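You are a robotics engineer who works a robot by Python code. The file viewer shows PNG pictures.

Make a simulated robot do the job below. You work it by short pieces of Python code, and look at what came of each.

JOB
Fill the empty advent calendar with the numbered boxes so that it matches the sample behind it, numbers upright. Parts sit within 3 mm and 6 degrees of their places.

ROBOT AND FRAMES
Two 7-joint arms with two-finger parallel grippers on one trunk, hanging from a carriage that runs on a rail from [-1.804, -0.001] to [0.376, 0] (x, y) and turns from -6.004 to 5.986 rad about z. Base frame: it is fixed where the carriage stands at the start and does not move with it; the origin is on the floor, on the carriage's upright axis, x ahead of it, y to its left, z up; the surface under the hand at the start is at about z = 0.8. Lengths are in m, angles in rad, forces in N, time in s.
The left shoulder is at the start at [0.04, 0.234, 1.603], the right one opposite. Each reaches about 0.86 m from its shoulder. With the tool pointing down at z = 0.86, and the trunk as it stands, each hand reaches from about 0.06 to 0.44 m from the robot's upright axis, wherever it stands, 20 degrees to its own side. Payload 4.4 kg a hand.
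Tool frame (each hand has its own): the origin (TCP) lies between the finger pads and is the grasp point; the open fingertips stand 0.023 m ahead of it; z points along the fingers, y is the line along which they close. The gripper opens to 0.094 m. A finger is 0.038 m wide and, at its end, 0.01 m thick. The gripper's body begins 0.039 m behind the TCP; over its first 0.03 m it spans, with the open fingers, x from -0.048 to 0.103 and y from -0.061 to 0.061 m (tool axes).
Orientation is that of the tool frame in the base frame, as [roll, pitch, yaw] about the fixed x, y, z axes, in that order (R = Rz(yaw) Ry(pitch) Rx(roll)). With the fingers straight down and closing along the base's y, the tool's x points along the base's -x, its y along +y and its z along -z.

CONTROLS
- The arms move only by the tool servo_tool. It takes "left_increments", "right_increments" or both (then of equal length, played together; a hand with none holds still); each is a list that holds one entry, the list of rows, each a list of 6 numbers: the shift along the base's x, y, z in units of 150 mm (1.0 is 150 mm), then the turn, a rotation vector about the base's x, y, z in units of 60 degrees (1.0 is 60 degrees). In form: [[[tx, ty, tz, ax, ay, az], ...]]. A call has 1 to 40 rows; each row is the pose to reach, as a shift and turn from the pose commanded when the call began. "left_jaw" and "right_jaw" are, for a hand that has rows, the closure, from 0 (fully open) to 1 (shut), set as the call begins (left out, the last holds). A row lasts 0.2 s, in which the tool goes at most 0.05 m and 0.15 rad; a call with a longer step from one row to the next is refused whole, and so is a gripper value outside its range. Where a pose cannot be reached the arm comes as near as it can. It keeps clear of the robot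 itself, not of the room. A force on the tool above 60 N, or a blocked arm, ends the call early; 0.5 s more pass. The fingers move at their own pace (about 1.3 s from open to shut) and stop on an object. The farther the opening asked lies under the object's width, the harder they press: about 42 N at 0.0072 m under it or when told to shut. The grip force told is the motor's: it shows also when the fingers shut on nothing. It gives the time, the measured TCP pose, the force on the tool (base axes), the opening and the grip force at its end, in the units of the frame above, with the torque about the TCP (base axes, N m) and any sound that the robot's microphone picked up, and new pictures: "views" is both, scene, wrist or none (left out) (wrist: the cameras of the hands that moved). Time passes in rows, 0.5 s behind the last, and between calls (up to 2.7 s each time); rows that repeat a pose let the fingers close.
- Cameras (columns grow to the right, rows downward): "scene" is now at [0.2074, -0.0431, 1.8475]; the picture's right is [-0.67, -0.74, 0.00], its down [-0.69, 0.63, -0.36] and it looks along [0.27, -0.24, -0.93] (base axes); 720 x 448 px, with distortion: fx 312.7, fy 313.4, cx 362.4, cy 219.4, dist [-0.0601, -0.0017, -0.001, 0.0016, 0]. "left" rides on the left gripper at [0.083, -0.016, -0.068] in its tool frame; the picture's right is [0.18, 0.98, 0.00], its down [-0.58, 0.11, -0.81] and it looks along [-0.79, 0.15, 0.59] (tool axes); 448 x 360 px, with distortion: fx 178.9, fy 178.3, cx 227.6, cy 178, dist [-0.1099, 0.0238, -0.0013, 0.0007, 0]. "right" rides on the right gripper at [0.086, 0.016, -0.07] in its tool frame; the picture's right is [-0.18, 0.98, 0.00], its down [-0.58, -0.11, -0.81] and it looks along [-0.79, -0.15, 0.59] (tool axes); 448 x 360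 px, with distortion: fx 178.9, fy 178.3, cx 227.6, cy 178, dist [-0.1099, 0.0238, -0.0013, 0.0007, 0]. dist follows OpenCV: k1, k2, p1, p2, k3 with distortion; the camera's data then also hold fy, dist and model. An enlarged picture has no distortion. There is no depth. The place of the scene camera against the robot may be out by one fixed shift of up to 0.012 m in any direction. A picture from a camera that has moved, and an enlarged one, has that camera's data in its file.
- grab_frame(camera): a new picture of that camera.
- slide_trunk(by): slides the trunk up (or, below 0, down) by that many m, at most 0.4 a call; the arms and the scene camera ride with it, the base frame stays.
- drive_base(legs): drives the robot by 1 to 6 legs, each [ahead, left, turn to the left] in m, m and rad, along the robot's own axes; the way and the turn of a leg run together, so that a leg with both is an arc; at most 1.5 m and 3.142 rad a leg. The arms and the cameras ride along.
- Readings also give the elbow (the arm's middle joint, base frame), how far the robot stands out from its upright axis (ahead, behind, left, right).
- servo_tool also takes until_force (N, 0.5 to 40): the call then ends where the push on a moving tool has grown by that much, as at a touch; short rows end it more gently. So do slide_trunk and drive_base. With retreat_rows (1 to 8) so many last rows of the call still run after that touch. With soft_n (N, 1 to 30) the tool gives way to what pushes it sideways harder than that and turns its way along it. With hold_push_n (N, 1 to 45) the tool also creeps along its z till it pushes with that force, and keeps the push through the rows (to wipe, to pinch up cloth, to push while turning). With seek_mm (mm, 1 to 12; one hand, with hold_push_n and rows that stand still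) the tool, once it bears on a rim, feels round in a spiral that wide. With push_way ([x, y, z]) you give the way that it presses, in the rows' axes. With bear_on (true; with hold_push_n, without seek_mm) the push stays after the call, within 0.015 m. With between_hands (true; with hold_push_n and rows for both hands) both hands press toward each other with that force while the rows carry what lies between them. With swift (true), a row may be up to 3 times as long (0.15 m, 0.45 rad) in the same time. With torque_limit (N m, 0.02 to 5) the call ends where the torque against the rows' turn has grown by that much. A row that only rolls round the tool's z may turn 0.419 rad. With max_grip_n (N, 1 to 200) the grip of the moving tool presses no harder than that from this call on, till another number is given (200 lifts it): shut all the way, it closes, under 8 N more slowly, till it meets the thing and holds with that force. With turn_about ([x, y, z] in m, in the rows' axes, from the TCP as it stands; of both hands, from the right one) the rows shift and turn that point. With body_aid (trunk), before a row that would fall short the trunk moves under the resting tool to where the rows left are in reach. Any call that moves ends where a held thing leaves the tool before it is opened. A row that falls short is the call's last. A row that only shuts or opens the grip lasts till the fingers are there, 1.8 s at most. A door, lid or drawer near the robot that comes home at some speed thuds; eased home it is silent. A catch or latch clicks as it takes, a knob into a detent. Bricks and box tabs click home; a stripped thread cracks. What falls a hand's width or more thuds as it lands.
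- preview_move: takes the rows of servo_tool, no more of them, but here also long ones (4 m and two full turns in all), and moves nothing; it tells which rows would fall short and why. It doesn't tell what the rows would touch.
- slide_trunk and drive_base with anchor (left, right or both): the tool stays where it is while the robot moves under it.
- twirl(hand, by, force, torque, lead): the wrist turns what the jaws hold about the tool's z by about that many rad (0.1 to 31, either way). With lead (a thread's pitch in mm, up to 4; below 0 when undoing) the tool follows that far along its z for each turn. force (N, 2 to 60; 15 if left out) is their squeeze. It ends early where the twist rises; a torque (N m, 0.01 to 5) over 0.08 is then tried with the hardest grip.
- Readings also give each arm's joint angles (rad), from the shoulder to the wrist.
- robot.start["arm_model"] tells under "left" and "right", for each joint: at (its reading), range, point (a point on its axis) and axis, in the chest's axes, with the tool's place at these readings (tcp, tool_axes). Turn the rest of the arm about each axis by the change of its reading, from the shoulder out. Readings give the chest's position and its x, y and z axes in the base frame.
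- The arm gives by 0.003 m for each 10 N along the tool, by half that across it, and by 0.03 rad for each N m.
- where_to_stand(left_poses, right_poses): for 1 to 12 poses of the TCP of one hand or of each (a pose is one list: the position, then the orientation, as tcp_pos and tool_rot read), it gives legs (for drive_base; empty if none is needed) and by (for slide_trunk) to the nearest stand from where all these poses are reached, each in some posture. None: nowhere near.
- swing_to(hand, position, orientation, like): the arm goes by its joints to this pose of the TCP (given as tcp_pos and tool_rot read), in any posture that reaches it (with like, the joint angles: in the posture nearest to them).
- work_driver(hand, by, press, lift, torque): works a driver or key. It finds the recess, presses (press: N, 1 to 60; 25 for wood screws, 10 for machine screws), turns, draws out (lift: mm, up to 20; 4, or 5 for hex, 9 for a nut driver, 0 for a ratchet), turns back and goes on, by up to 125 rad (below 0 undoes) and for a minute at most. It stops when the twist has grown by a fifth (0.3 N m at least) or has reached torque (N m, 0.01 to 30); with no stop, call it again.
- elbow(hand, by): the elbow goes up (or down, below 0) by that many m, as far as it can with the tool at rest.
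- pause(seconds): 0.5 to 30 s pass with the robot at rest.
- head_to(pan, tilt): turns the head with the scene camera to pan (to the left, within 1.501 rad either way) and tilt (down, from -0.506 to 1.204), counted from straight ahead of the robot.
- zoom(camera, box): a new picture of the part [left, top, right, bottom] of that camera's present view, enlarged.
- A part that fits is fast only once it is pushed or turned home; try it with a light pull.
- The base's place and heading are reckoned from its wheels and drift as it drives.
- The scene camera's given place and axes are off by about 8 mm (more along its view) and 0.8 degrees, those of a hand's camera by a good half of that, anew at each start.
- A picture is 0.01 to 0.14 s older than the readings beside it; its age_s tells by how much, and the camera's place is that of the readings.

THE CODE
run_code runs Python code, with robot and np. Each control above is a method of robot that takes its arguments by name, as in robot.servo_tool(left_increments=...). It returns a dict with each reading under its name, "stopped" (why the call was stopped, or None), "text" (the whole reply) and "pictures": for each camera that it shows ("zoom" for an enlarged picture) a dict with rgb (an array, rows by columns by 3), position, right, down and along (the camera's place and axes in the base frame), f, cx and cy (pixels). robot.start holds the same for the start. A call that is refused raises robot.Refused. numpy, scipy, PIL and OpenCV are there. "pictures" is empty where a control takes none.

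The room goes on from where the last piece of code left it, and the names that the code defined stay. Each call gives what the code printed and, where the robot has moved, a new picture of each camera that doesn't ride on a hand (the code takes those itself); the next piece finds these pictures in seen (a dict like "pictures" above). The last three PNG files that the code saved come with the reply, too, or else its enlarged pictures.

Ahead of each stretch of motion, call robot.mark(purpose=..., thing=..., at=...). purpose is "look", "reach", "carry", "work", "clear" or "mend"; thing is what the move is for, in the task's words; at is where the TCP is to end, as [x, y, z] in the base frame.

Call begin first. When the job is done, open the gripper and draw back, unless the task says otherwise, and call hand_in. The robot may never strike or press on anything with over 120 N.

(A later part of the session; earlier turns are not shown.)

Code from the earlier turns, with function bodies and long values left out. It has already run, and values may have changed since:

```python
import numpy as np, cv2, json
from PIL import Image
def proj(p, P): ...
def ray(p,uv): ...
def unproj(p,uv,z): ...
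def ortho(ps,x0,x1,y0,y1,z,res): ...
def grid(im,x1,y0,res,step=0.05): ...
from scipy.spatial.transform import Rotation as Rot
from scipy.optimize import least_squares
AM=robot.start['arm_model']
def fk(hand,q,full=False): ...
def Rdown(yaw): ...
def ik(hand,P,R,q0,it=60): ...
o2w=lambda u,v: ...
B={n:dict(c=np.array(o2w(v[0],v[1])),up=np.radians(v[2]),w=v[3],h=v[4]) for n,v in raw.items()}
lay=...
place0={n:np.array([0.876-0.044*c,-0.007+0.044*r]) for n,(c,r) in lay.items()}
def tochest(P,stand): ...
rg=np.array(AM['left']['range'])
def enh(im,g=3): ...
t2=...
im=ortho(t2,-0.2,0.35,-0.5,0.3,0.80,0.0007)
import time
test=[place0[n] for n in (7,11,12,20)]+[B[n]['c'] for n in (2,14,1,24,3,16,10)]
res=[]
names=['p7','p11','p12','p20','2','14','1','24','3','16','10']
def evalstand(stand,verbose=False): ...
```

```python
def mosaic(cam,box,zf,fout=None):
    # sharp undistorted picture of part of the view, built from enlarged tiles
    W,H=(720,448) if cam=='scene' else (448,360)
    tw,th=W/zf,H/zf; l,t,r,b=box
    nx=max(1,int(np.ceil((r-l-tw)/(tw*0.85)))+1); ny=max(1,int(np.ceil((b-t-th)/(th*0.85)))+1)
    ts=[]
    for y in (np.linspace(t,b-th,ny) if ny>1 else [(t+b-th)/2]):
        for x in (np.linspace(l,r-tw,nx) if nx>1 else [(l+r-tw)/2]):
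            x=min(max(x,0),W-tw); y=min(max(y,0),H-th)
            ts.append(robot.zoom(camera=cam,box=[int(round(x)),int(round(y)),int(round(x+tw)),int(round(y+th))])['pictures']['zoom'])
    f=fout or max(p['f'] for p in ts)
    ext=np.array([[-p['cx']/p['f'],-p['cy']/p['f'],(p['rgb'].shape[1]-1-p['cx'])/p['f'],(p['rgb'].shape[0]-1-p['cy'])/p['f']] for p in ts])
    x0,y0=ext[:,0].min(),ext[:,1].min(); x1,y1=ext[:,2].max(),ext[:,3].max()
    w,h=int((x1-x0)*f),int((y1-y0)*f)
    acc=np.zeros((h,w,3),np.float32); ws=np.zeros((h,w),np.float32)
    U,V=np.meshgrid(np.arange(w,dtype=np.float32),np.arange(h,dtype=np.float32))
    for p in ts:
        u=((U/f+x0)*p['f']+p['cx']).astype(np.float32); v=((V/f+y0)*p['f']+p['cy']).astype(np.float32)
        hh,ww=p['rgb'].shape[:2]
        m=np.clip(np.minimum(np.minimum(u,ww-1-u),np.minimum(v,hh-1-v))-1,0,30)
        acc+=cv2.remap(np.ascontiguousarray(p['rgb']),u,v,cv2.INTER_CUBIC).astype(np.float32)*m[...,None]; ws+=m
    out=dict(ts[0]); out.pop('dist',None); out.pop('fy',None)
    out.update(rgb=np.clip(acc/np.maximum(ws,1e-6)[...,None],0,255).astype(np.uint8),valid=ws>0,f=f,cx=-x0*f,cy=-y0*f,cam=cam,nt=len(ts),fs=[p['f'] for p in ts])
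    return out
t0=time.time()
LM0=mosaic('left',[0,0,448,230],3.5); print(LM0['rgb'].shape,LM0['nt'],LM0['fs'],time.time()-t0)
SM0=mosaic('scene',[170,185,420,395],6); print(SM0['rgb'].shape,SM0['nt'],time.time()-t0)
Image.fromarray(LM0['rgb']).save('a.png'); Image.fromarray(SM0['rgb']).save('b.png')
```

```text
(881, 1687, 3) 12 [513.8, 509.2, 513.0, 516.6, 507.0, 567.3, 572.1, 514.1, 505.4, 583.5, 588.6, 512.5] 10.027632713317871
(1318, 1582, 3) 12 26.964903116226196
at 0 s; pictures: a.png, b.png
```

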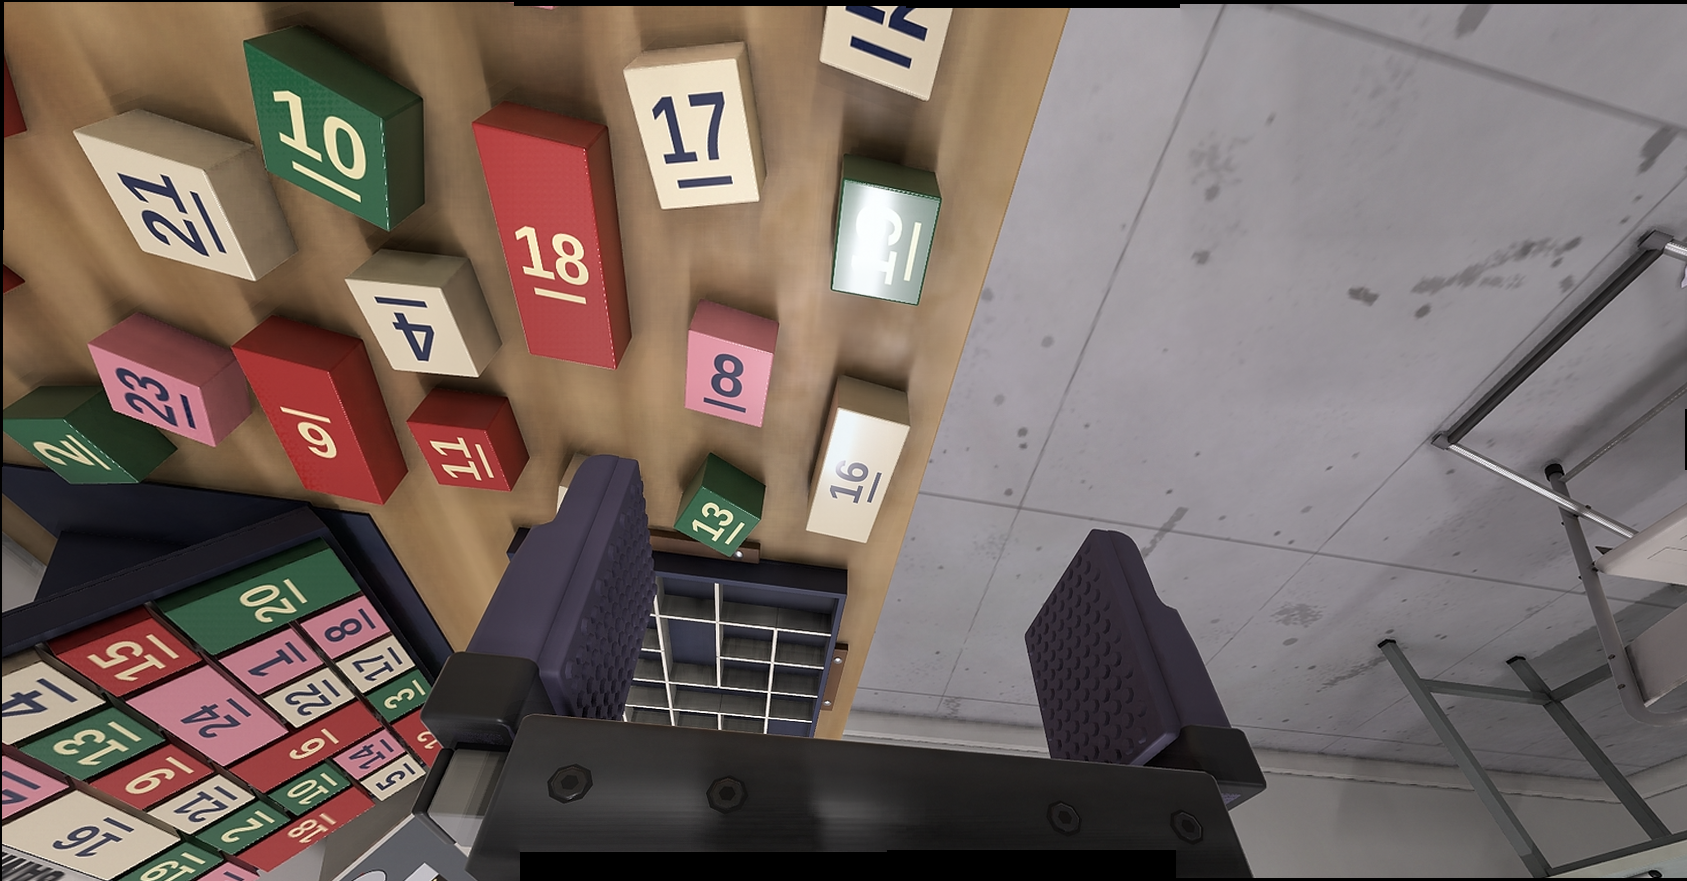

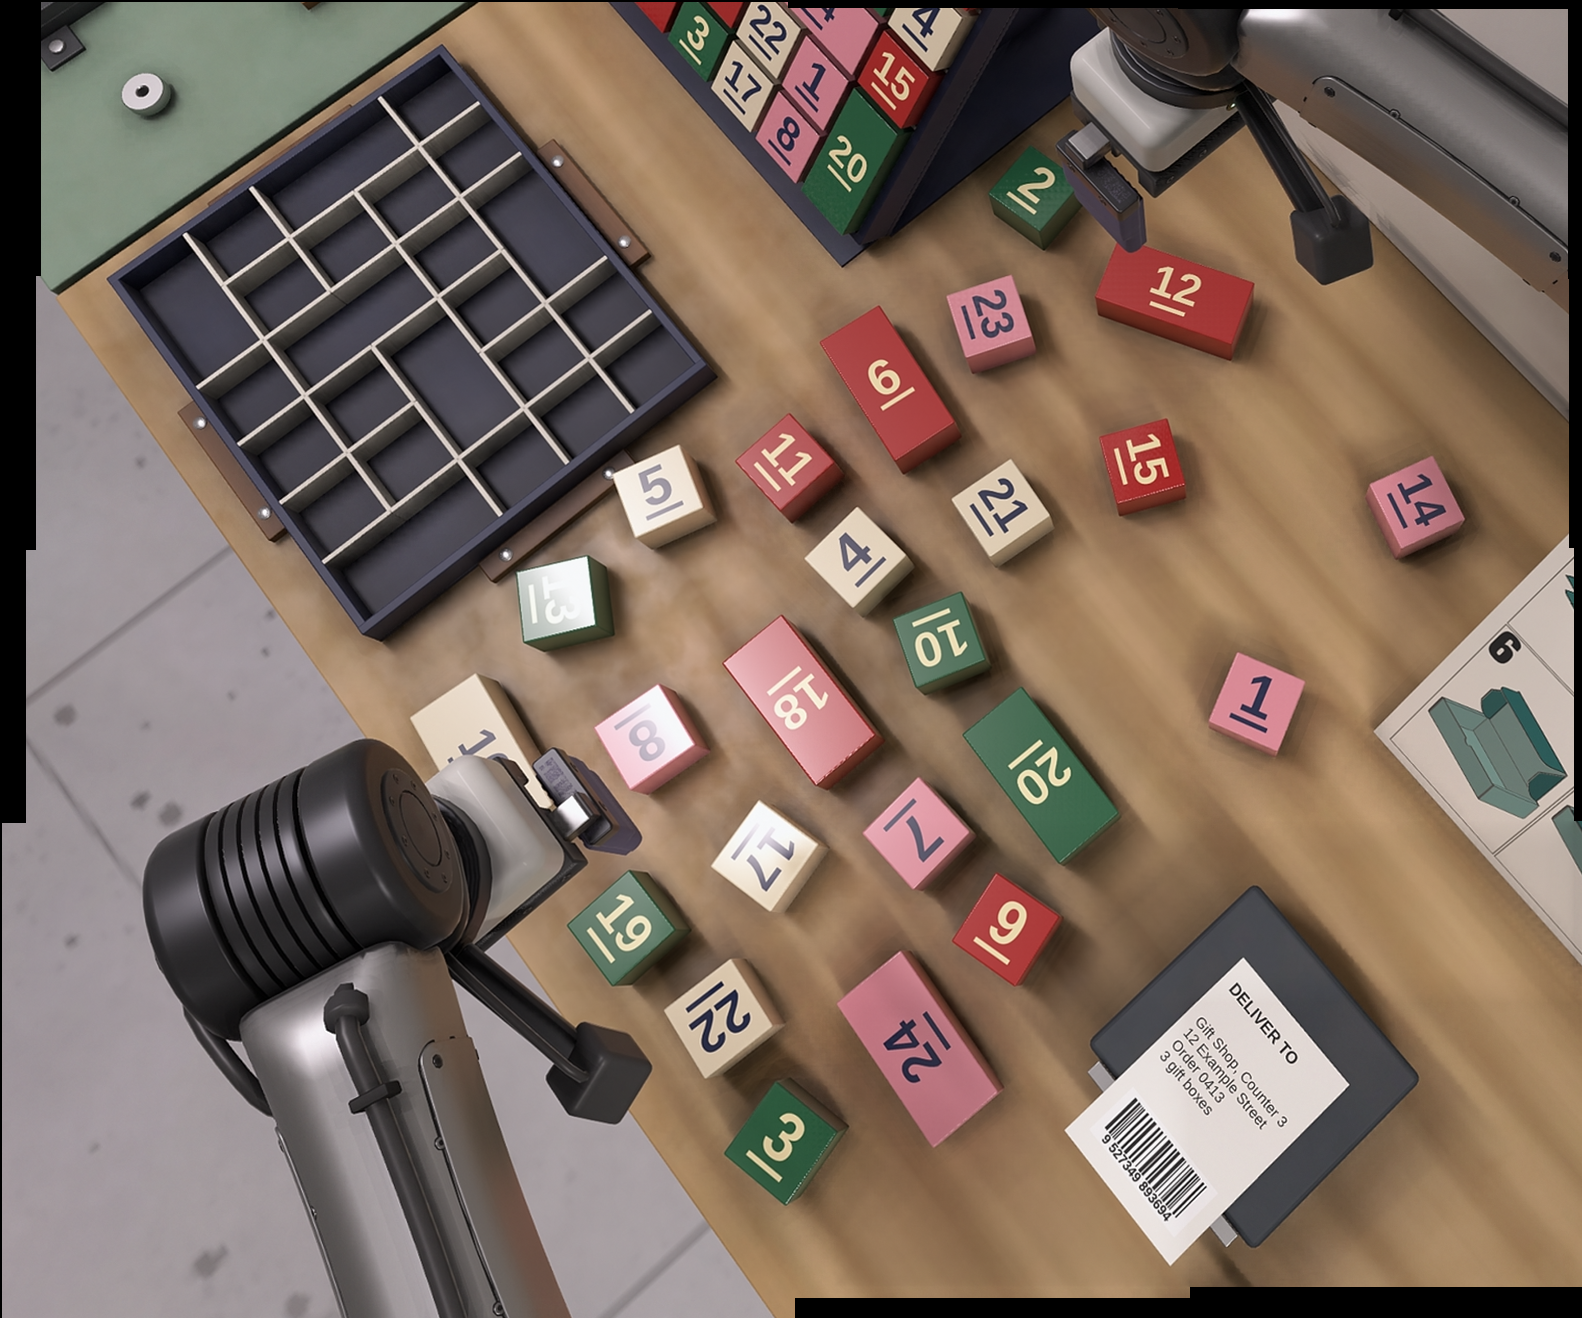

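```python
from scipy.ndimage import map_coordinates, gaussian_filter1d
from scipy.sparse import lil_matrix
DN=['s','l','hb','pitch','td','ht','rim','hd']
dims=np.array([0.040,0.084,0.034,0.044,0.0026,0.025,0.004,0.025])
def cvec(**k):
    v=np.zeros(len(DN))
    for a,b in k.items(): v[DN.index(a)]=b
    return v
Z8=np.zeros(len(DN))
# box local frame: x = number's up, y = number's left, z up from its bottom
def box_edges(w,h):
    ex=cvec(s=.5) if h==1 else cvec(l=.5); ey=cvec(s=.5) if w==1 else cvec(l=.5); H=cvec(hb=1)
    c=[(1,1),(-1,1),(-1,-1),(1,-1)]; nr=[(0,1,0),(-1,0,0),(0,-1,0),(1,0,0)]; E=[]
    for i in range(4):
        a,b=c[i],c[(i+1)%4]
        E.append((np.array([a[0]*ex,a[1]*ey,H]),np.array([b[0]*ex,b[1]*ey,H]),[(0,0,1),nr[i]],'top',0))
        E.append((np.array([a[0]*ex,a[1]*ey,Z8]),np.array([b[0]*ex,b[1]*ey,Z8]),[nr[i]],'bot',0))
        E.append((np.array([a[0]*ex,a[1]*ey,Z8]),np.array([a[0]*ex,a[1]*ey,H]),[nr[i],nr[i-1]],'ver',0))
    return E
# tray local frame: x = toward row 0 (up), y = toward col 0 (left)
cell={}
for n,(c,r) in lay.items():
    for cc in {int(np.floor(c)),int(np.ceil(c))}:
        for rr in {int(np.floor(r)),int(np.ceil(r))}: cell[cc,rr]=n
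def tray_edges():
    E=[]; H=cvec(hd=1); HT=cvec(ht=1)
    X=lambda r,sg=0:cvec(pitch=2.5-r,td=0.5*sg); Y=lambda c,sg=0:cvec(pitch=3-c,td=0.5*sg)
    for c in range(1,6):
        for r in range(5):
            if cell[c-1,r]!=cell[c,r]:
                for sg in (1,-1): E.append((np.array([X(r,-1),Y(c,sg),H]),np.array([X(r+1,1),Y(c,sg),H]),[(0,0,1)],'div',(0,-sg,0)))
    for r in range(1,5):
        for c in range(6):
            if cell[c,r-1]!=cell[c,r]:
                for sg in (1,-1): E.append((np.array([X(r,sg),Y(c,-1),H]),np.array([X(r,sg),Y(c+1,1),H]),[(0,0,1)],'div',(-sg,0,0)))
    ox=cvec(pitch=2.5,td=-.5,rim=1); oy=cvec(pitch=3,td=-.5,rim=1)
    for sg in (1,-1):
        for k in range(4):
            a,b=-1+k/2,-1+(k+1)/2
            E.append((np.array([sg*ox,a*oy,HT]),np.array([sg*ox,b*oy,HT]),[(0,0,1)],'rim',0))
            E.append((np.array([a*ox,sg*oy,HT]),np.array([b*ox,sg*oy,HT]),[(0,0,1)],'rim',0))
    return E
TE=tray_edges(); BE={n:box_edges(b['w'],b['h']) for n,b in B.items()}
def Rz_(a): c,s=np.cos(a),np.sin(a); return np.array([[c,-s,0],[s,c,0],[0,0,1.]])
def camR(p): 
    R=np.array([p['right'],p['down'],p['along']]).T; u,s,vt=np.linalg.svd(R); return u@vt
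def pj(v,Rc,tc,P):
    d=(P-tc)@Rc; return np.stack([v['f']*d[...,0]/d[...,2]+v['cx'],v['f']*d[...,1]/d[...,2]+v['cy']],-1),d[...,2]
def hidden(P,o,occ):
    hid=np.zeros(len(P),bool)
    for (R,c,half) in occ:
        a=(o-c)@R; d=(P-o)@R; d=np.where(np.abs(d)<1e-9,1e-9,d)
        t1=(-half-a)/d; t2=(half-a)/d
        tn=np.minimum(t1,t2).max(1); tf=np.maximum(t1,t2).min(1)
        hid|=(tn<tf)&(tn<0.995)&(tf>0)
    return hid
def half_of(n,d=None):
    d=dims if d is None else d
    return np.array([d[0] if B[n]['h']==1 else d[1], d[0] if B[n]['w']==1 else d[1], d[2]])/2
def prep(v):
    if 'g' not in v:
        v['g']=cv2.GaussianBlur(v['rgb'].astype(np.float32),(0,0),0.8)
        v['ok']=cv2.erode(v.get('valid',np.ones(v['rgb'].shape[:2],bool)).astype(np.uint8),np.ones((9,9),np.uint8),borderValue=0)>0
def measure(v,Rc,tc,edges,Ro,to,occ,rad,d=None,kinds=None,thr=2.5,ns=8):
    prep(v); d=dims if d is None else d; out=[]; H,W=v['ok'].shape
    off=np.arange(-rad-2,rad+2.01,0.5)
    for (Ca,Cb,nrm,kind,pol) in edges:
        if kinds and kind not in kinds: continue
        A=Ro@(Ca@d)+to; Bp=Ro@(Cb@d)+to; M=(A+Bp)/2; vd=(tc-M)/np.linalg.norm(tc-M)
        dots=[(Ro@np.array(n_,float))@vd for n_ in nrm]
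        if max(dots)<0.1: continue
        uv,z=pj(v,Rc,tc,np.array([A,Bp]))
        if z.min()<0.02: continue
        if kind=='top' and 0<dots[1]<0.07: continue
        if kind=='ver' and min(abs(x) for x in dots)<0.07: continue
        Lp=np.linalg.norm(uv[1]-uv[0])
        if Lp<14: continue
        tg=(uv[1]-uv[0])/Lp; nn=np.array([-tg[1],tg[0]])
        ts=np.linspace(0.14,0.86,ns); P=A+(Bp-A)*ts[:,None]
        q,_=pj(v,Rc,tc,P)
        ok=(q[:,0]>rad+4)&(q[:,0]<W-rad-5)&(q[:,1]>rad+4)&(q[:,1]<H-rad-5)
        if ok.sum()<3: continue
        ok[ok]=v['ok'][q[ok,1].astype(int),q[ok,0].astype(int)]
        ok&=~hidden(P,tc,occ)
        if ok.sum()<3: continue
        q=q[ok]; al=np.linspace(-1,1,5)*min(Lp*0.05,6)
        S=q[:,None,None,:]+off[None,:,None,None]*nn+al[None,None,:,None]*tg
        pr=cv2.remap(v['g'],S[...,0].reshape(len(q),-1).astype(np.float32),S[...,1].reshape(len(q),-1).astype(np.float32),cv2.INTER_LINEAR,borderMode=cv2.BORDER_REPLICATE).reshape(len(q),len(off),5,3).mean(2)
        gr=np.gradient(pr,0.5,axis=1)
        if pol!=0:
            u2,_=pj(v,Rc,tc,np.array([M,M+Ro@np.array(pol,float)*0.001])); g=np.maximum(gr.mean(2)*np.sign((u2[1]-u2[0])@nn),0)
        else: g=np.sqrt((gr**2).mean(2))
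        wgt=np.exp(-0.5*(off/(rad*0.9))**2)*(np.abs(off)<=rad)
        k0=np.argmax(np.median(g,0)*wgt) if rad>3 else None
        pts=[]
        for i in range(len(q)):
            w_=wgt if k0 is None else (np.abs(off-off[k0])<=max(2.5,rad*0.35))*(np.abs(off)<=rad+1)
            k=np.argmax(g[i]*w_)
            if k<1 or k>len(off)-2 or g[i,k]<thr or g[i,k]<g[i,k-1] or g[i,k]<g[i,k+1]: continue
            den=g[i,k-1]-2*g[i,k]+g[i,k+1]; dl=0.5*(g[i,k-1]-g[i,k+1])/den if den<0 else 0
            pts.append(q[i]+nn*(off[k]+0.5*dl))
        if len(pts)>=3: out.append((Ca,Cb,np.array(pts),kind))
    return out
def pack(ms):
    if not ms: return None
    return (np.concatenate([np.repeat(m[0][None],len(m[2]),0) for m in ms]),np.concatenate([np.repeat(m[1][None],len(m[2]),0) for m in ms]),np.concatenate([m[2] for m in ms]),np.concatenate([[m[3]]*len(m[2]) for m in ms]))
def resid(v,Rc,tc,pk,Ro,to,d=None):
    d=dims if d is None else d
    a,_=pj(v,Rc,tc,(pk[0]@d)@Ro.T+to); b,_=pj(v,Rc,tc,(pk[1]@d)@Ro.T+to)
    t=b-a; t/=np.linalg.norm(t,axis=1)[:,None]; e=pk[2]-a
    return t[:,0]*e[:,1]-t[:,1]*e[:,0]
def draw(im,v,Rc,tc,edges,Ro,to,col=(0,255,255),d=None,kinds=None):
    d=dims if d is None else d
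    for (Ca,Cb,nrm,kind,pol) in edges:
        if kinds and kind not in kinds: continue
        A=Ro@(Ca@d)+to; Bp=Ro@(Cb@d)+to
        if max((Ro@np.array(n_,float))@(tc-(A+Bp)/2) for n_ in nrm)<0: continue
        uv,z=pj(v,Rc,tc,np.array([A,Bp]))
        if z.min()>0.02 and np.abs(uv).max()<1e4: cv2.line(im,tuple((uv[0]*16).astype(int)),tuple((uv[1]*16).astype(int)),col,1,cv2.LINE_AA,4)
# first fit in the scene picture alone
z0=0.797
pose={n:np.array([*b['c'],b['up']]) for n,b in B.items()}
pose['T']=np.array([0.7672,0.0817,-np.pi/2+np.radians(-0.5)])
EDG=dict(BE); EDG['T']=TE
def opose(p,z=None): return Rz_(p[2]),np.array([p[0],p[1],z0 if z is None else z])
dims[5]=dims[7]=0.026; 
Rs,ts_=camR(SM0),np.array(SM0['position'])
pose['T'][:2]=ts_[:2]+(pose['T'][:2]-ts_[:2])*(ts_[2]-0.823)/(ts_[2]-0.83)
for rad in (7,4,2.5):
    for n in pose:
        pk=pack(measure(SM0,Rs,ts_,EDG[n],*opose(pose[n]),[],rad,kinds=('top','div')))
        r=least_squares(lambda x:resid(SM0,Rs,ts_,pk,*opose(x)),pose[n],loss='soft_l1',x_scale=[1e-3,1e-3,.02]); pose[n]=r.x
im=SM0['rgb'].copy()
for n in pose: draw(im,SM0,Rs,ts_,EDG[n],*opose(pose[n]))
Image.fromarray(im).save('a.png')
```

```text
at 0 s; pictures: a.png
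```

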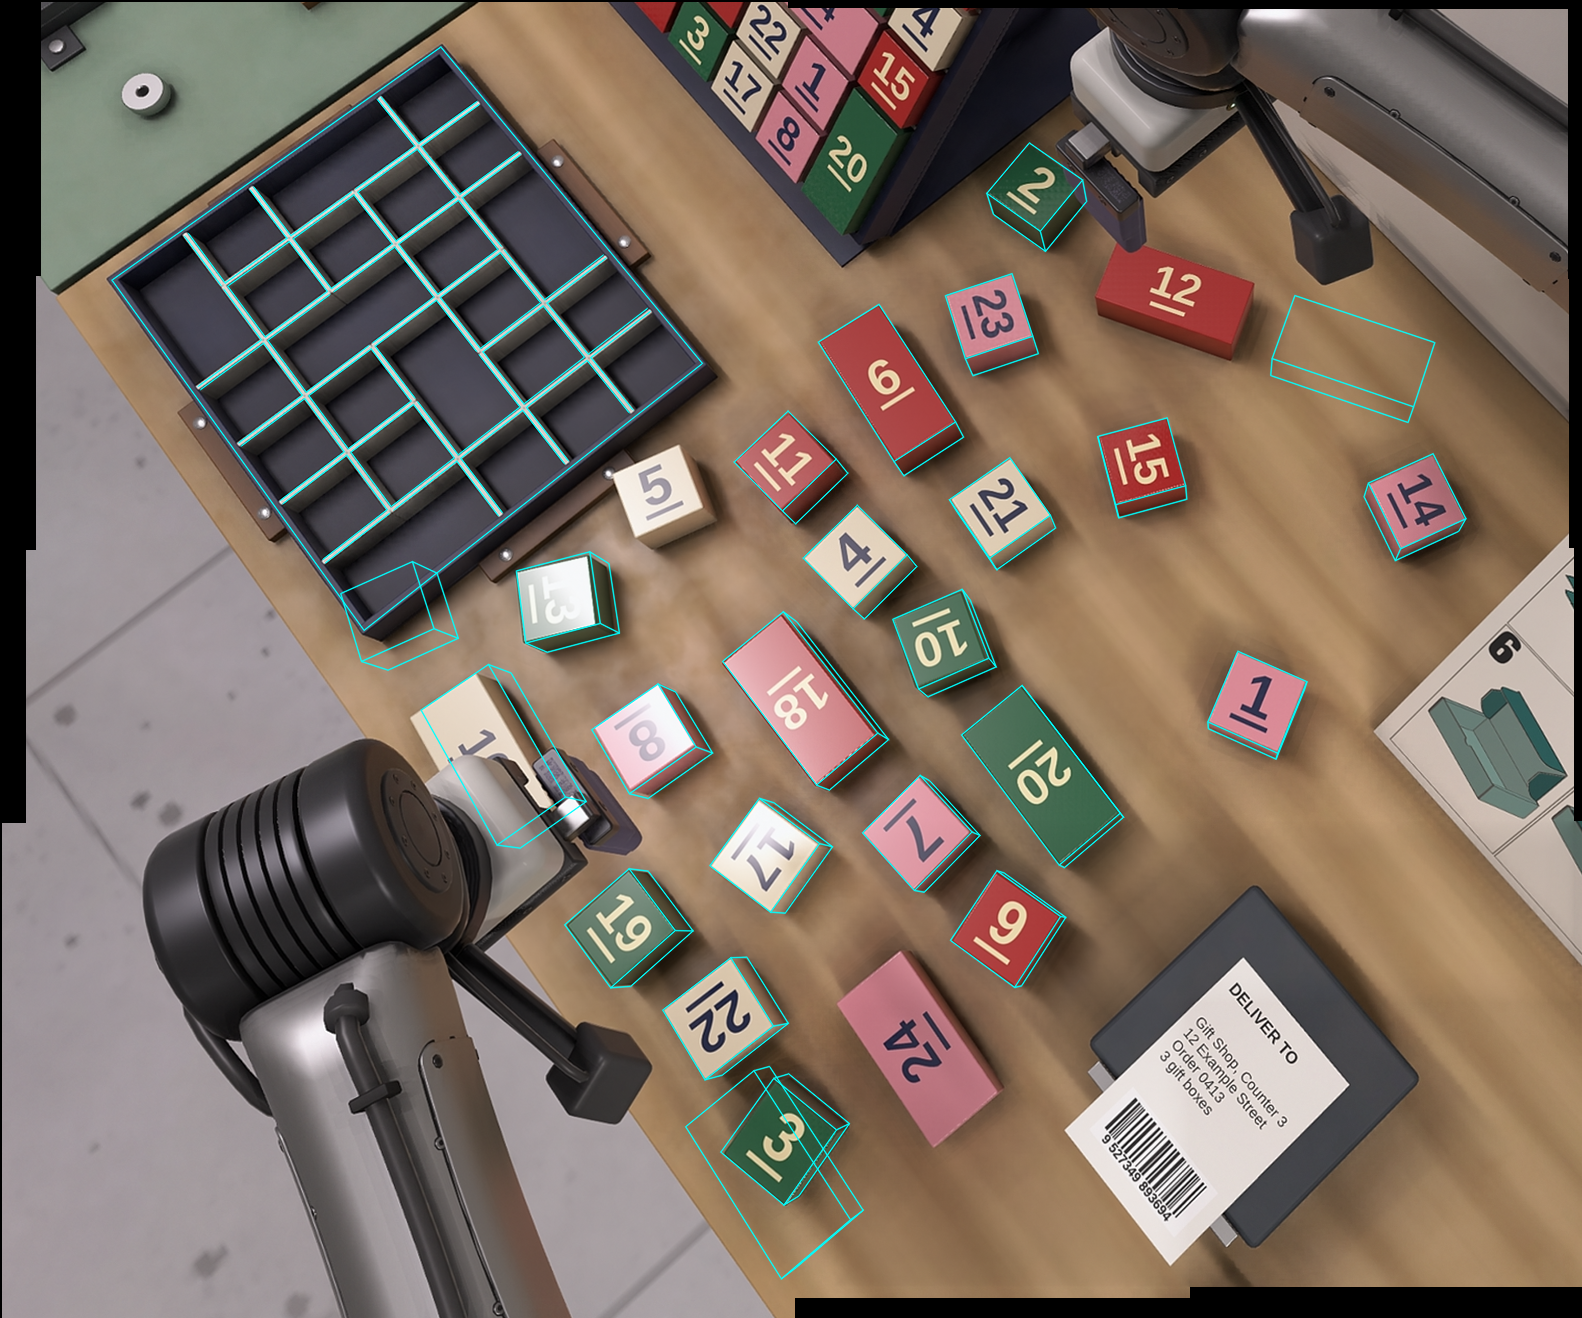

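```python
def gn(fun,n,it=6,c=0.6,eps=1e-3):
    # robust Gauss-Newton; fun returns (pixel residuals, prior residuals)
    x=np.zeros(n)
    for k in range(it):
        r,pr=fun(x); f0=np.r_[r,pr]
        J=np.empty((len(f0),n))
        for i in range(n):
            y=x.copy(); y[i]+=eps; a,b=fun(y); J[:,i]=(np.r_[a,b]-f0)/eps
        cc=c*max(1,2**(it-k-3))
        w=np.r_[1/(1+(r/cc)**2),np.ones(len(pr))]
        Hh=J.T@(J*w[:,None])+1e-9*np.eye(n)
        x=x-np.linalg.solve(Hh,J.T@(w*f0))
    return x,fun(x)[0],np.linalg.inv(Hh)
for n in (5,12,24,16): pose[n]=np.array([*B[n]['c'],B[n]['up']])
pose[16][2]=np.radians(-93)
dims[:3]=[0.0388,0.0828,0.031]; z0=0.80; dims[5]=dims[7]=0.024
SC=np.array([1e-3,1e-3,0.02])
for rad in (7,4,2.5):
    for n in pose:
        pk=pack(measure(SM0,Rs,ts_,EDG[n],*opose(pose[n]),[],rad,kinds=('top','div')))
        x,r,_=gn(lambda x:(resid(SM0,Rs,ts_,pk,*opose(pose[n]+x*SC)),x*0.3),3); pose[n]=pose[n]+x*SC
# left camera from hand-picked corners
Rl,tl=camR(LM0),np.array(LM0['position'])
im=LM0['rgb'].copy()
for n in pose: draw(im,LM0,Rl,tl,EDG[n],*opose(pose[n]),kinds=('top','rim'))
Image.fromarray(im).save('b.png')
im=SM0['rgb'].copy()
for n in pose: draw(im,SM0,Rs,ts_,EDG[n],*opose(pose[n]))
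Image.fromarray(im).save('a.png')
```

```text
at 0 s; pictures: b.png, a.png
```

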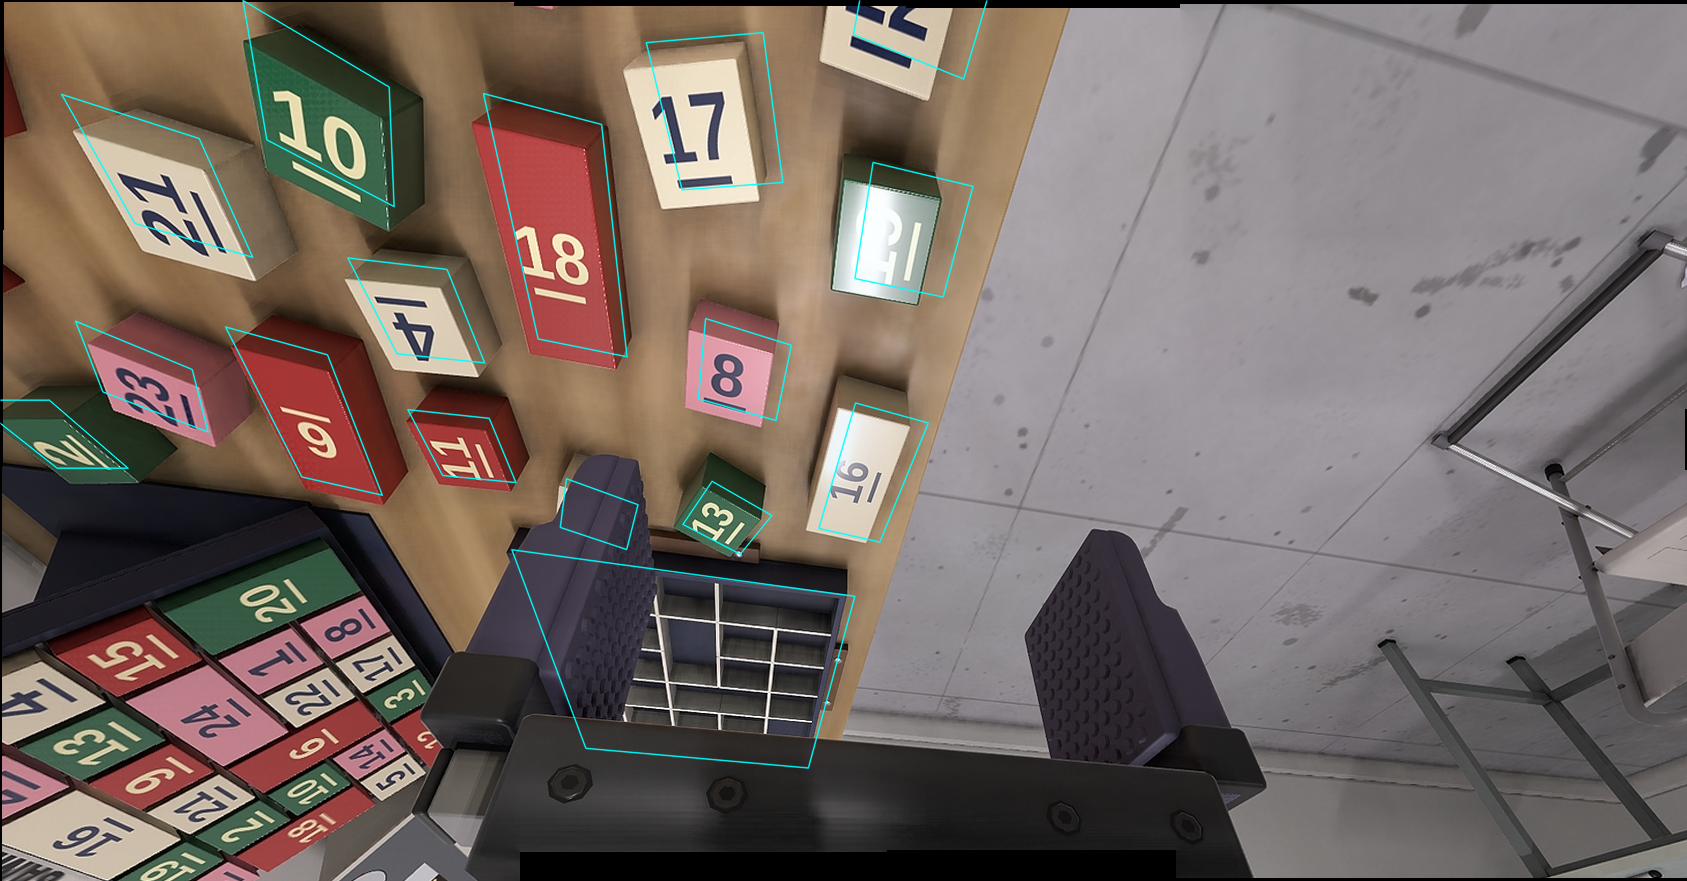

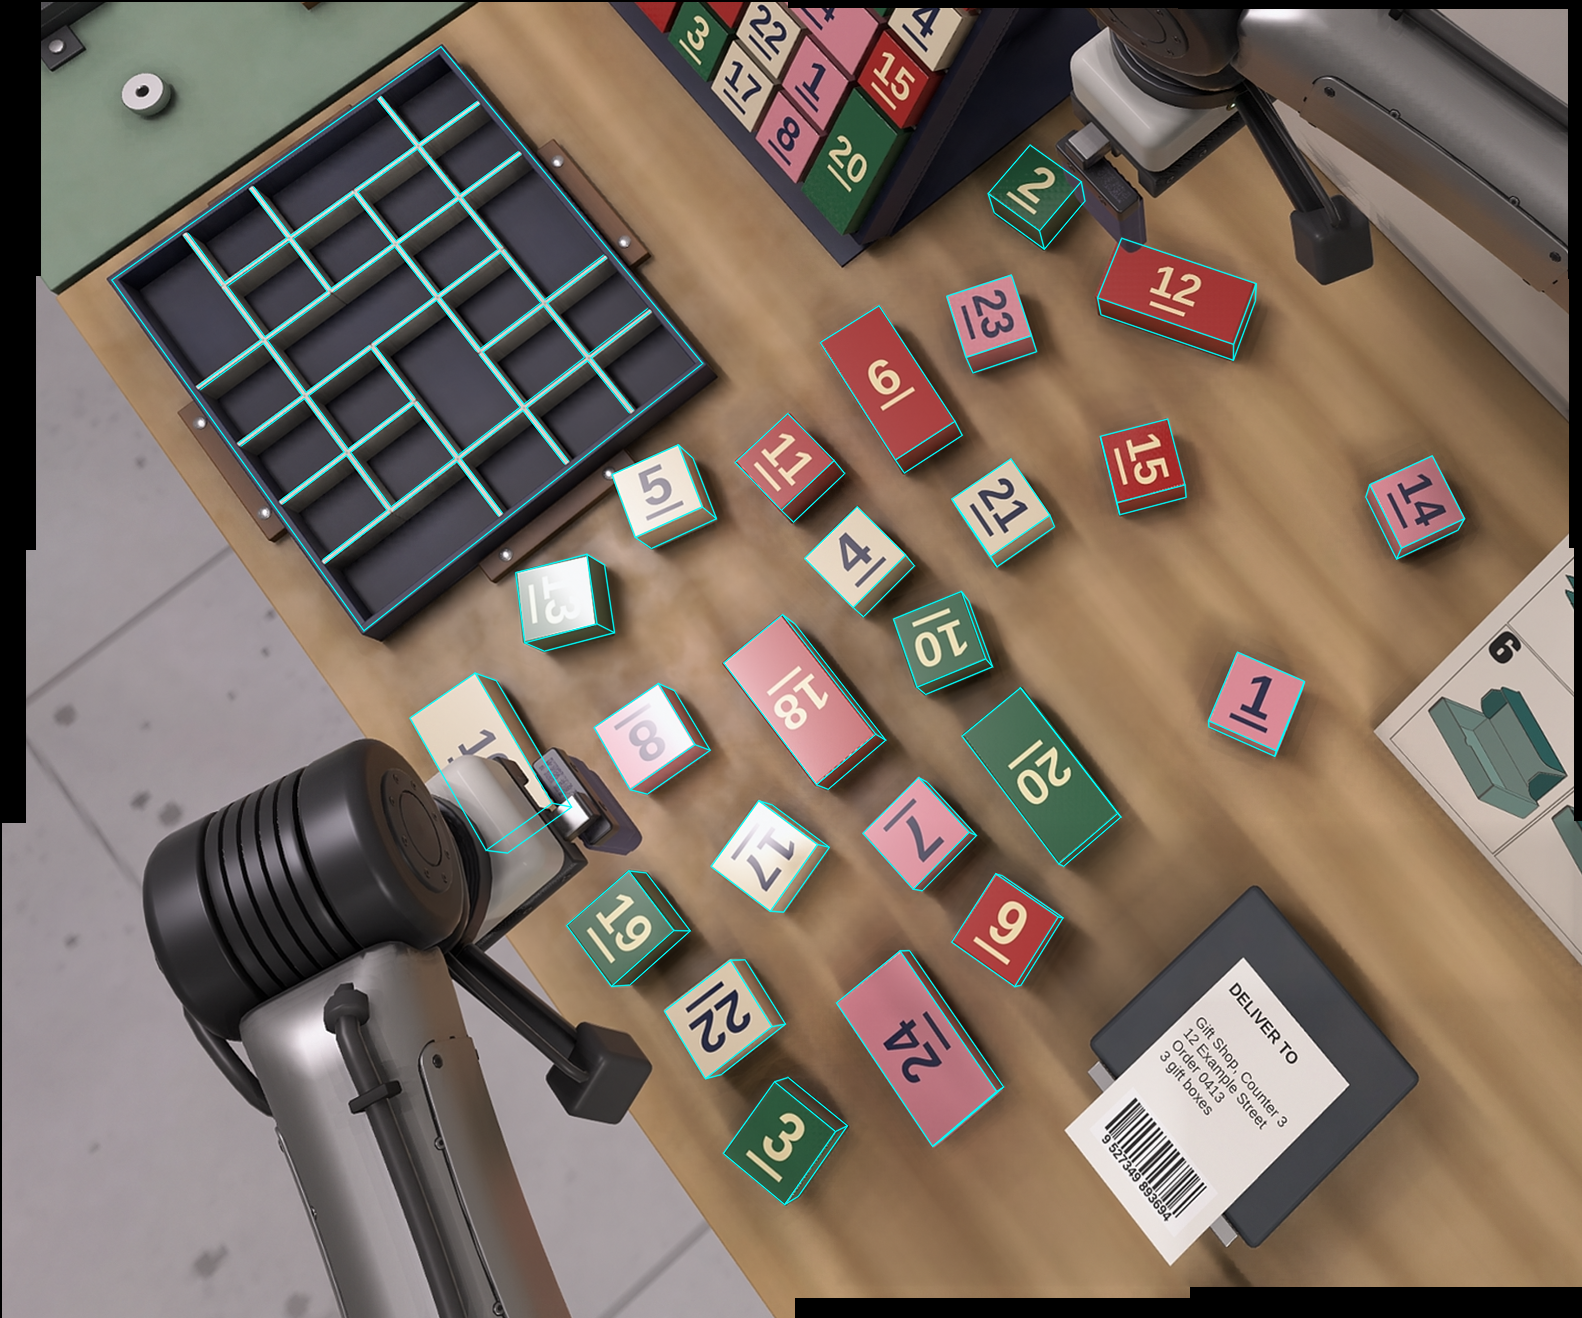

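```python
pairs=[((62,95),(75,131)),((252,257),(253,279)),((244,2),(244,42)),((394,206),(387,229)),((484,94),(472,124)),((627,356),(614,367)),((783,182),(759,201)),((683,189),(662,208)),((943,296),(918,304)),((855,278),(832,290)),((881,542),(866,542)),((516,482),(509,490)),((208,431),(213,446))]
P3=unproj(LM0,[a for a,b in pairs],z0+dims[2]); U2=np.array([b for a,b in pairs],float)
def dcam(Rc,tc,x): return Rot.from_rotvec(x[3:6]*1e-3).as_matrix()@Rc, tc+x[:3]*1e-3
x,r,_=gn(lambda x:((pj(LM0,*dcam(Rl,tl,x),P3)[0]-U2).ravel(),x*0.01),6,c=3); print(x,r.std())
LM0['R'],LM0['t']=dcam(Rl,tl,x); SM0['R'],SM0['t']=Rs,ts_
def polymask(v,polys):
    m=v['valid'].astype(np.uint8)
    for p in polys: cv2.fillPoly(m,[np.array(p,np.int32)],0)
    v['valid']=m>0; v.pop('g',None)
polymask(LM0,[[(450,650),(550,510),(580,450),(645,450),(660,560),(660,620),(630,715),(1300,770),(1300,881),(400,881)]])
polymask(SM0,[[(415,775),(460,750),(560,740),(645,840),(560,900),(400,900)],[(1050,130),(1110,120),(1150,230),(1140,255),(1110,250)]])
def occ_boxes(skip=None,names=None):
    return [(Rz_(pose[n][2]),np.array([pose[n][0],pose[n][1],z0+dims[2]/2]),half_of(n)) for n in (names if names is not None else B) if n!=skip]
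def BA(views,rad,it=4,fixscale=True):
    global dims
    keys=list(pose); obs=[]
    for vi,v in enumerate(views):
        for ki,n in enumerate(keys):
            pk=pack(measure(v,v['R'],v['t'],EDG[n],*opose(pose[n]),occ_boxes(n),rad*v.get('rs',1)))
            if pk is not None: obs.append((vi,ki,pk))
    nv,nk,nd=len(views),len(keys),len(dims); N=6*nv+3*nk+nd; x=np.zeros(N)
    for k in range(it):
        Hh=np.zeros((N,N)); g=np.zeros(N); allr=[]
        for vi,ki,pk in obs:
            idx=np.r_[6*vi+np.arange(6),6*nv+3*ki+np.arange(3),6*nv+3*nk+np.arange(nd)]; v=views[vi]
            f=lambda y:resid(v,*dcam(v['R'],v['t'],y[:6]),pk,*opose(pose[keys[ki]]+y[6:9]*SC),dims+y[9:]*1e-3)
            y=x[idx]; r=f(y); J=np.array([(f(y+1e-3*e)-r)/1e-3 for e in np.eye(len(idx))]).T
            w=1/(1+(r/(0.5*max(1,rad/2.5)))**2); Hh[np.ix_(idx,idx)]+=J.T@(J*w[:,None]); g[idx]+=J.T@(w*r); allr.append((vi,r))
        pw=np.r_[np.full(6*nv,1e-4),np.full(3*nk,1e-2),np.full(nd,1e-2)]; 
        if fixscale: pw[6*nv+3*nk+3]=1e6
        x-=np.linalg.solve(Hh+np.diag(pw),g+pw*x)
    for vi,v in enumerate(views): v['R'],v['t']=dcam(v['R'],v['t'],x[6*vi:6*vi+6])
    for ki,n in enumerate(keys): pose[n]=pose[n]+x[6*nv+3*ki:6*nv+3*ki+3]*SC
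    dims=dims+x[-nd:]*1e-3
    print('rad',rad,'med res',[round(float(np.median(np.abs(np.concatenate([r for i,r in allr if i==vi])))),2) for vi in range(nv)],dict(zip(DN,np.round(dims*1000,2))))
for rad in (5,3,2.5,2): BA([SM0,LM0],rad)
for v in (SM0,LM0): print(np.round((v['t']-v['position'])*1000,1),np.round(np.degrees(Rot.from_matrix(v['R']@camR(v).T).as_rotvec()),2))
im=LM0['rgb'].copy()
for n in pose: draw(im,LM0,LM0['R'],LM0['t'],EDG[n],*opose(pose[n]))
Image.fromarray(cv2.resize(im[:760,:1000],None,fx=1.6,fy=1.6)).save('b.png')
```

```text
[ -7.64949328   8.0513027    7.92834582   8.4260079    5.20422668
 -11.65831291] 0.8605699498521452
rad 5 med res [0.16, 0.26] {'s': np.float64(38.94), 'l': np.float64(82.78), 'hb': np.float64(32.9), 'pitch': np.float64(44.0), 'td': np.float64(2.72), 'ht': np.float64(25.22), 'rim': np.float64(4.93), 'hd': np.float64(25.02)}
rad 3 med res [0.11, 0.22] {'s': np.float64(38.99), 'l': np.float64(82.76), 'hb': np.float64(33.03), 'pitch': np.float64(44.0), 'td': np.float64(2.72), 'ht': np.float64(25.57), 'rim': np.float64(5.12), 'hd': np.float64(25.03)}
rad 2.5 med res [0.1, 0.19] {'s': np.float64(39.01), 'l': np.float64(82.72), 'hb': np.float64(33.04), 'pitch': np.float64(44.0), 'td': np.float64(2.72), 'ht': np.float64(25.65), 'rim': np.float64(5.13), 'hd': np.float64(25.08)}
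rad 2 med res [0.09, 0.18] {'s': np.float64(39.01), 'l': np.float64(82.68), 'hb': np.float64(33.02), 'pitch': np.float64(44.0), 'td': np.float64(2.72), 'ht': np.float64(25.66), 'rim': np.float64(5.13), 'hd': np.float64(25.07)}
[ 3.  10.2 -1.4] [-0.54  0.12 -0.09]
[-8.4  8.4  5.7] [ 0.24 -0.13 -0.82]
at 0 s; pictures: b.png
```

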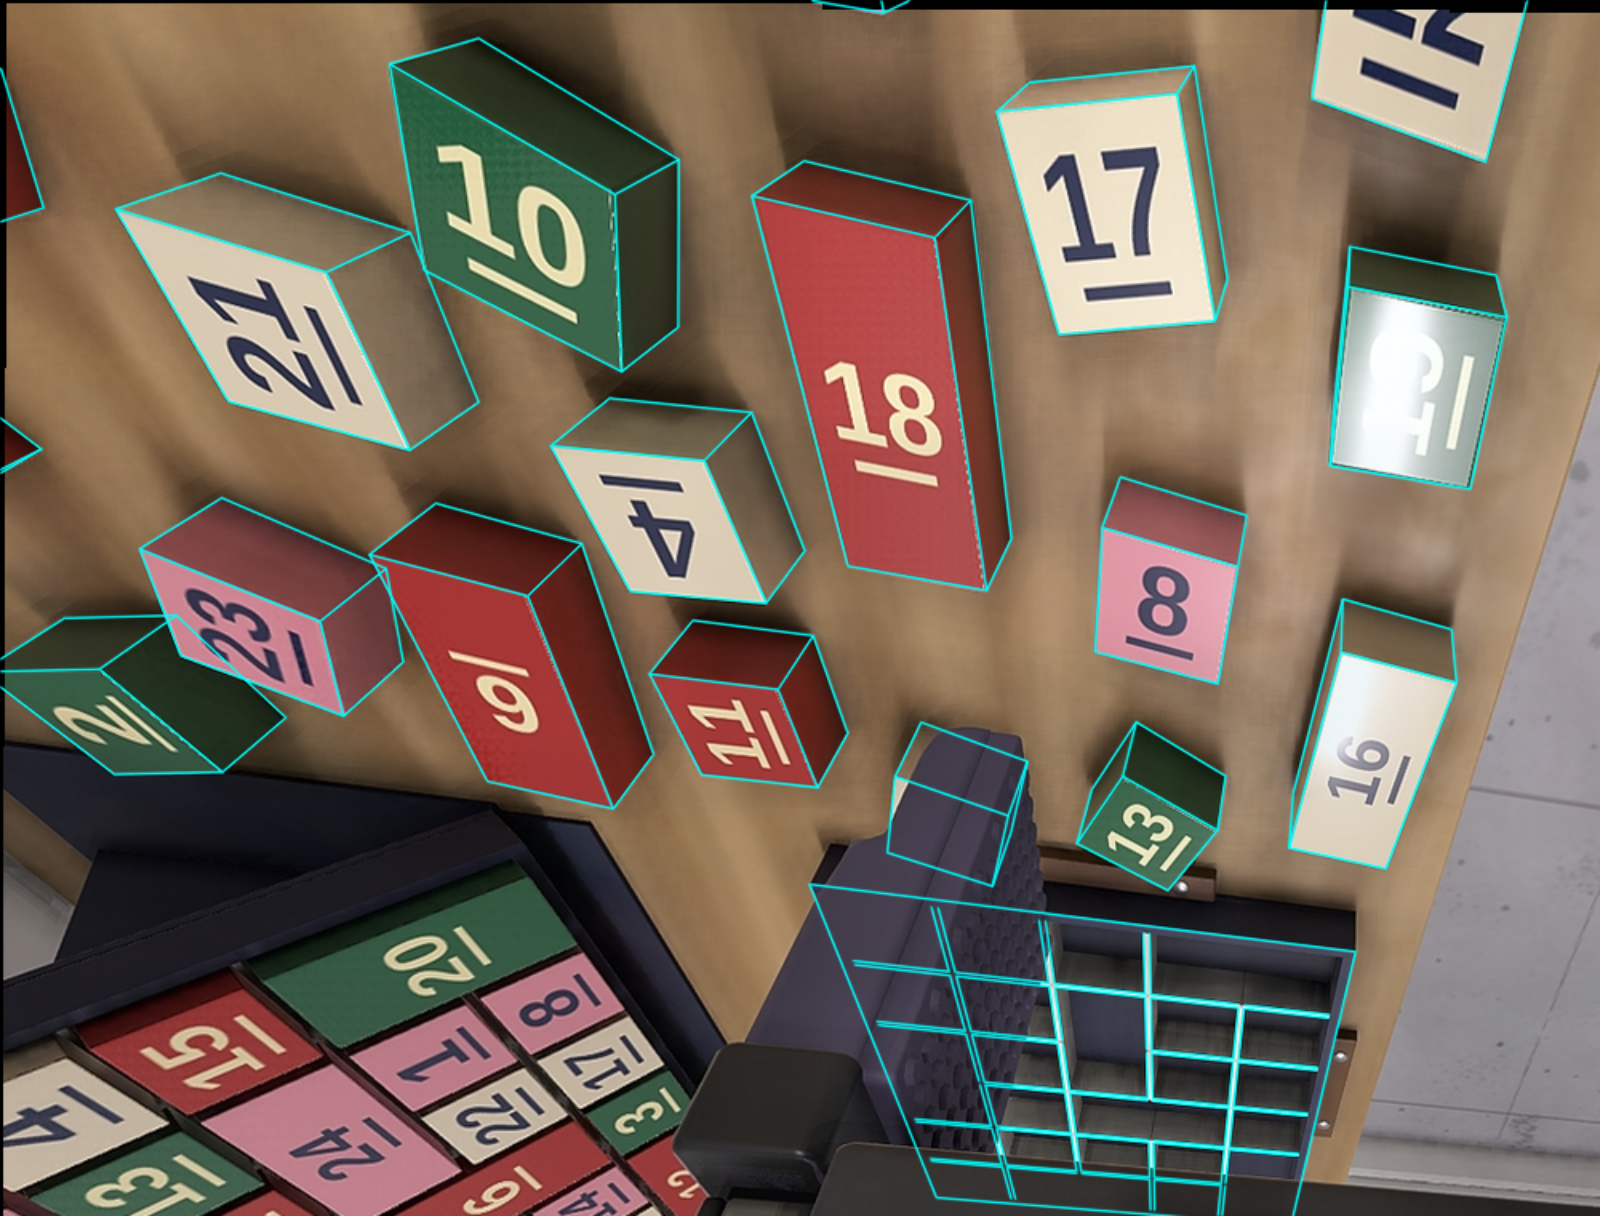

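```python
qa=np.array(AM['right']['at']); qp=np.array([-1.02,0.03,-0.05,2.22,0,-1.7,0.2])
for s in np.linspace(0,1,8):
    p,r,pts,ax=fk('right',qa+(qp-qa)*s,True); print(np.round(p+[0,0,1.603],3),np.round(pts[3]+[0,0,1.603],3),np.round(r[:,2],2))
STAND=(0.21,-0.9,1.46)
p,r,pts,ax=fk('right',qp,True)
for h in (0,-0.3,-0.6,-0.9):
    o=np.array([0.21*h/-0.9,0,1.46]); print(h,np.round(Rz_(h)@p+o,3),np.round(Rz_(h)@pts[3]+o,3),np.round(Rz_(h)@pts[5]+o,3))
PARK=(p+[0.0005,-0.0009,1.6032],Rot.from_matrix(r).as_euler('xyz')); print(PARK)
# free gap beside each box, for fingers along its up axis (0) or its side axis (1)
def rect(c,a,hx,hy): return np.array([[hx,hy],[-hx,hy],[-hx,-hy],[hx,-hy]])@Rz_(a)[:2,:2].T+c
def gap(n,axis,names,hw=0.022):
    R=Rz_(pose[n][2]+axis*np.pi/2)[:2,:2]; hs=half_of(n)[axis]; best=[1,1]
    for m in names:
        if m==n: continue
        if m=='T': c=rect(pose[m][:2],pose[m][2],0.114,0.136)
        else: c=rect(pose[m][:2],pose[m][2],*half_of(m)[:2])
        pts=np.concatenate([np.linspace(c[i],c[(i+1)%4],60) for i in range(4)]); l=(pts-pose[n][:2])@R
        l=l[np.abs(l[:,1])<hw]
        for k,sg in enumerate((1,-1)):
            s=l[l[:,0]*sg>0]
            if len(s): best[k]=min(best[k],np.abs(s[:,0]).min()-hs)
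    return best
for n in sorted(B): print(n,np.round(pose[n][:2],3),round(np.degrees(pose[n][2])),(B[n]['w'],B[n]['h']),'gap up/down',np.round(np.array(gap(n,0,pose))*1000),'left/right',np.round(np.array(gap(n,1,pose))*1000))
print(pose['T'],np.degrees(pose['T'][2]))
```

```text
[ 0.462 -0.267  1.11 ] [ 0.142 -0.329  1.254] [ 0. -0. -1.]
[ 0.389 -0.252  1.073] [ 0.08  -0.317  1.239] [-0.07  0.01 -1.  ]
[ 0.313 -0.24   1.047] [ 0.016 -0.305  1.235] [-0.14  0.02 -0.99]
[ 0.236 -0.231  1.033] [-0.048 -0.293  1.242] [-0.21  0.03 -0.98]
[ 0.16  -0.225  1.032] [-0.11  -0.281  1.262] [-0.28  0.03 -0.96]
[ 0.086 -0.222  1.041] [-0.168 -0.269  1.292] [-0.34  0.03 -0.94]
[ 0.016 -0.223  1.061] [-0.219 -0.256  1.332] [-0.41  0.02 -0.91]
[-0.049 -0.225  1.091] [-0.263 -0.244  1.38 ] [-0.48 -0.   -0.88]
0 [-0.049 -0.225  0.948] [-0.263 -0.244  1.237] [ 0.029 -0.225  1.09 ]
-0.3 [-0.043 -0.201  0.948] [-0.253 -0.156  1.237] [ 0.031 -0.223  1.09 ]
-0.6 [-0.028 -0.158  0.948] [-0.215 -0.053  1.237] [ 0.037 -0.202  1.09 ]
-0.9 [ 0.003 -0.102  0.948] [-0.144  0.054  1.237] [ 0.052 -0.162  1.09 ]
(array([-0.04846606, -0.22610737,  1.09146125]), array([-3.06320002, -0.49498211,  2.98024422]))
1 [ 0.284 -0.135] -65 (1, 1) gap up/down [ 103. 1000.] left/right [ 137. 1000.]
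2 [ 0.587 -0.238] -79 (1, 1) gap up/down [1000.   33.] left/right [1000.   39.]
3 [0.287 0.178] -78 (1, 1) gap up/down [  33. 1000.] left/right [  23. 1000.]
4 [ 0.487 -0.026] 5 (1, 1) gap up/down [28. 19.] left/right [29. 37.]
5 [0.589 0.032] -17 (1, 1) gap up/down [19. 78.] left/right [26. 25.]
6 [ 0.553 -0.1  ] -8 (1, 2) gap up/down [1000.   36.] left/right [28. 25.]
7 [0.354 0.04 ] 183 (1, 1) gap up/down [24. 32.] left/right [26. 86.]
8 [0.487 0.114] 173 (1, 1) gap up/down [47. 45.] left/right [32. 36.]
9 [0.288 0.036] -75 (1, 1) gap up/down [21. 23.] left/right [  24. 1000.]
10 [ 0.423 -0.031] -201 (1, 1) gap up/down [24. 20.] left/right [228.  31.]
11 [ 0.555 -0.03 ] -88 (1, 1) gap up/down [28. 25.] left/right [57. 28.]
12 [ 0.485 -0.256] -62 (2, 1) gap up/down [1000.   54.] left/right [  40. 1000.]
13 [0.577 0.107] -119 (1, 1) gap up/down [103.  59.] left/right [33. 48.]
14 [ 0.304 -0.273] -108 (1, 1) gap up/down [1000.  211.] left/right [1000 1000]
15 [ 0.422 -0.176] -116 (1, 1) gap up/down [1000.   37.] left/right [64. 95.]
16 [0.534 0.185] -96 (2, 1) gap up/down [  36. 1000.] left/right [57. 53.]
17 [0.398 0.104] 194 (1, 1) gap up/down [58. 45.] left/right [22. 28.]
18 [0.448 0.043] 179 (1, 2) gap up/down [32. 75.] left/right [31. 34.]
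19 [0.419 0.179] -89 (1, 1) gap up/down [  31. 1000.] left/right [53. 26.]
20 [ 0.333 -0.026] -182 (1, 2) gap up/down [1000.   23.] left/right [93. 26.]
21 [ 0.455 -0.101] -97 (1, 1) gap up/down [39. 36.] left/right [  36. 1000.]
22 [0.352 0.168] 175 (1, 1) gap up/down [22. 26.] left/right [  87. 1000.]
23 [ 0.544 -0.167] -114 (1, 1) gap up/down [41. 25.] left/right [51. 64.]
24 [0.275 0.103] 86 (2, 1) gap up/down [32. 25.] left/right [1000.   56.]
[ 0.7687796   0.08106111 -1.58054414] -90.55850853696273
at 0 s; pictures: none, as the robot has not moved
```

```python
def rowsfrom(p0,R0_,poses):
    return [[float(a) for a in np.r_[(np.array(p)-p0)/0.15,Rot.from_matrix(R@R0_.T).as_rotvec()/(np.pi/3)]] for p,R in poses]
eul=lambda e:Rot.from_euler('xyz',e).as_matrix()
p0=np.array(robot.start['right_tcp_pos']); Rr0=eul(robot.start['right_tool_rot'])
p1=np.array([-0.045,-0.21,1.10]); R1=eul(PARK[1])
rv=Rot.from_matrix(R1@Rr0.T).as_rotvec()
ss=[0.5-0.5*np.cos(np.pi*k/18) for k in range(1,19)]
poses=[(p0+(p1-p0)*s+np.sin(np.pi*s)*np.array([0,0.04,0.0]),Rot.from_rotvec(rv*s).as_matrix()@Rr0) for s in ss]
rrows=rowsfrom(p0,Rr0,poses)
r=robot.preview_move(right_increments=[rrows]); print(r)
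```

```text
{'stopped': None, 'text': 'every row is in reach', 'every row is in reach': '', 'pictures': {}}
at 0 s; pictures: scene
```

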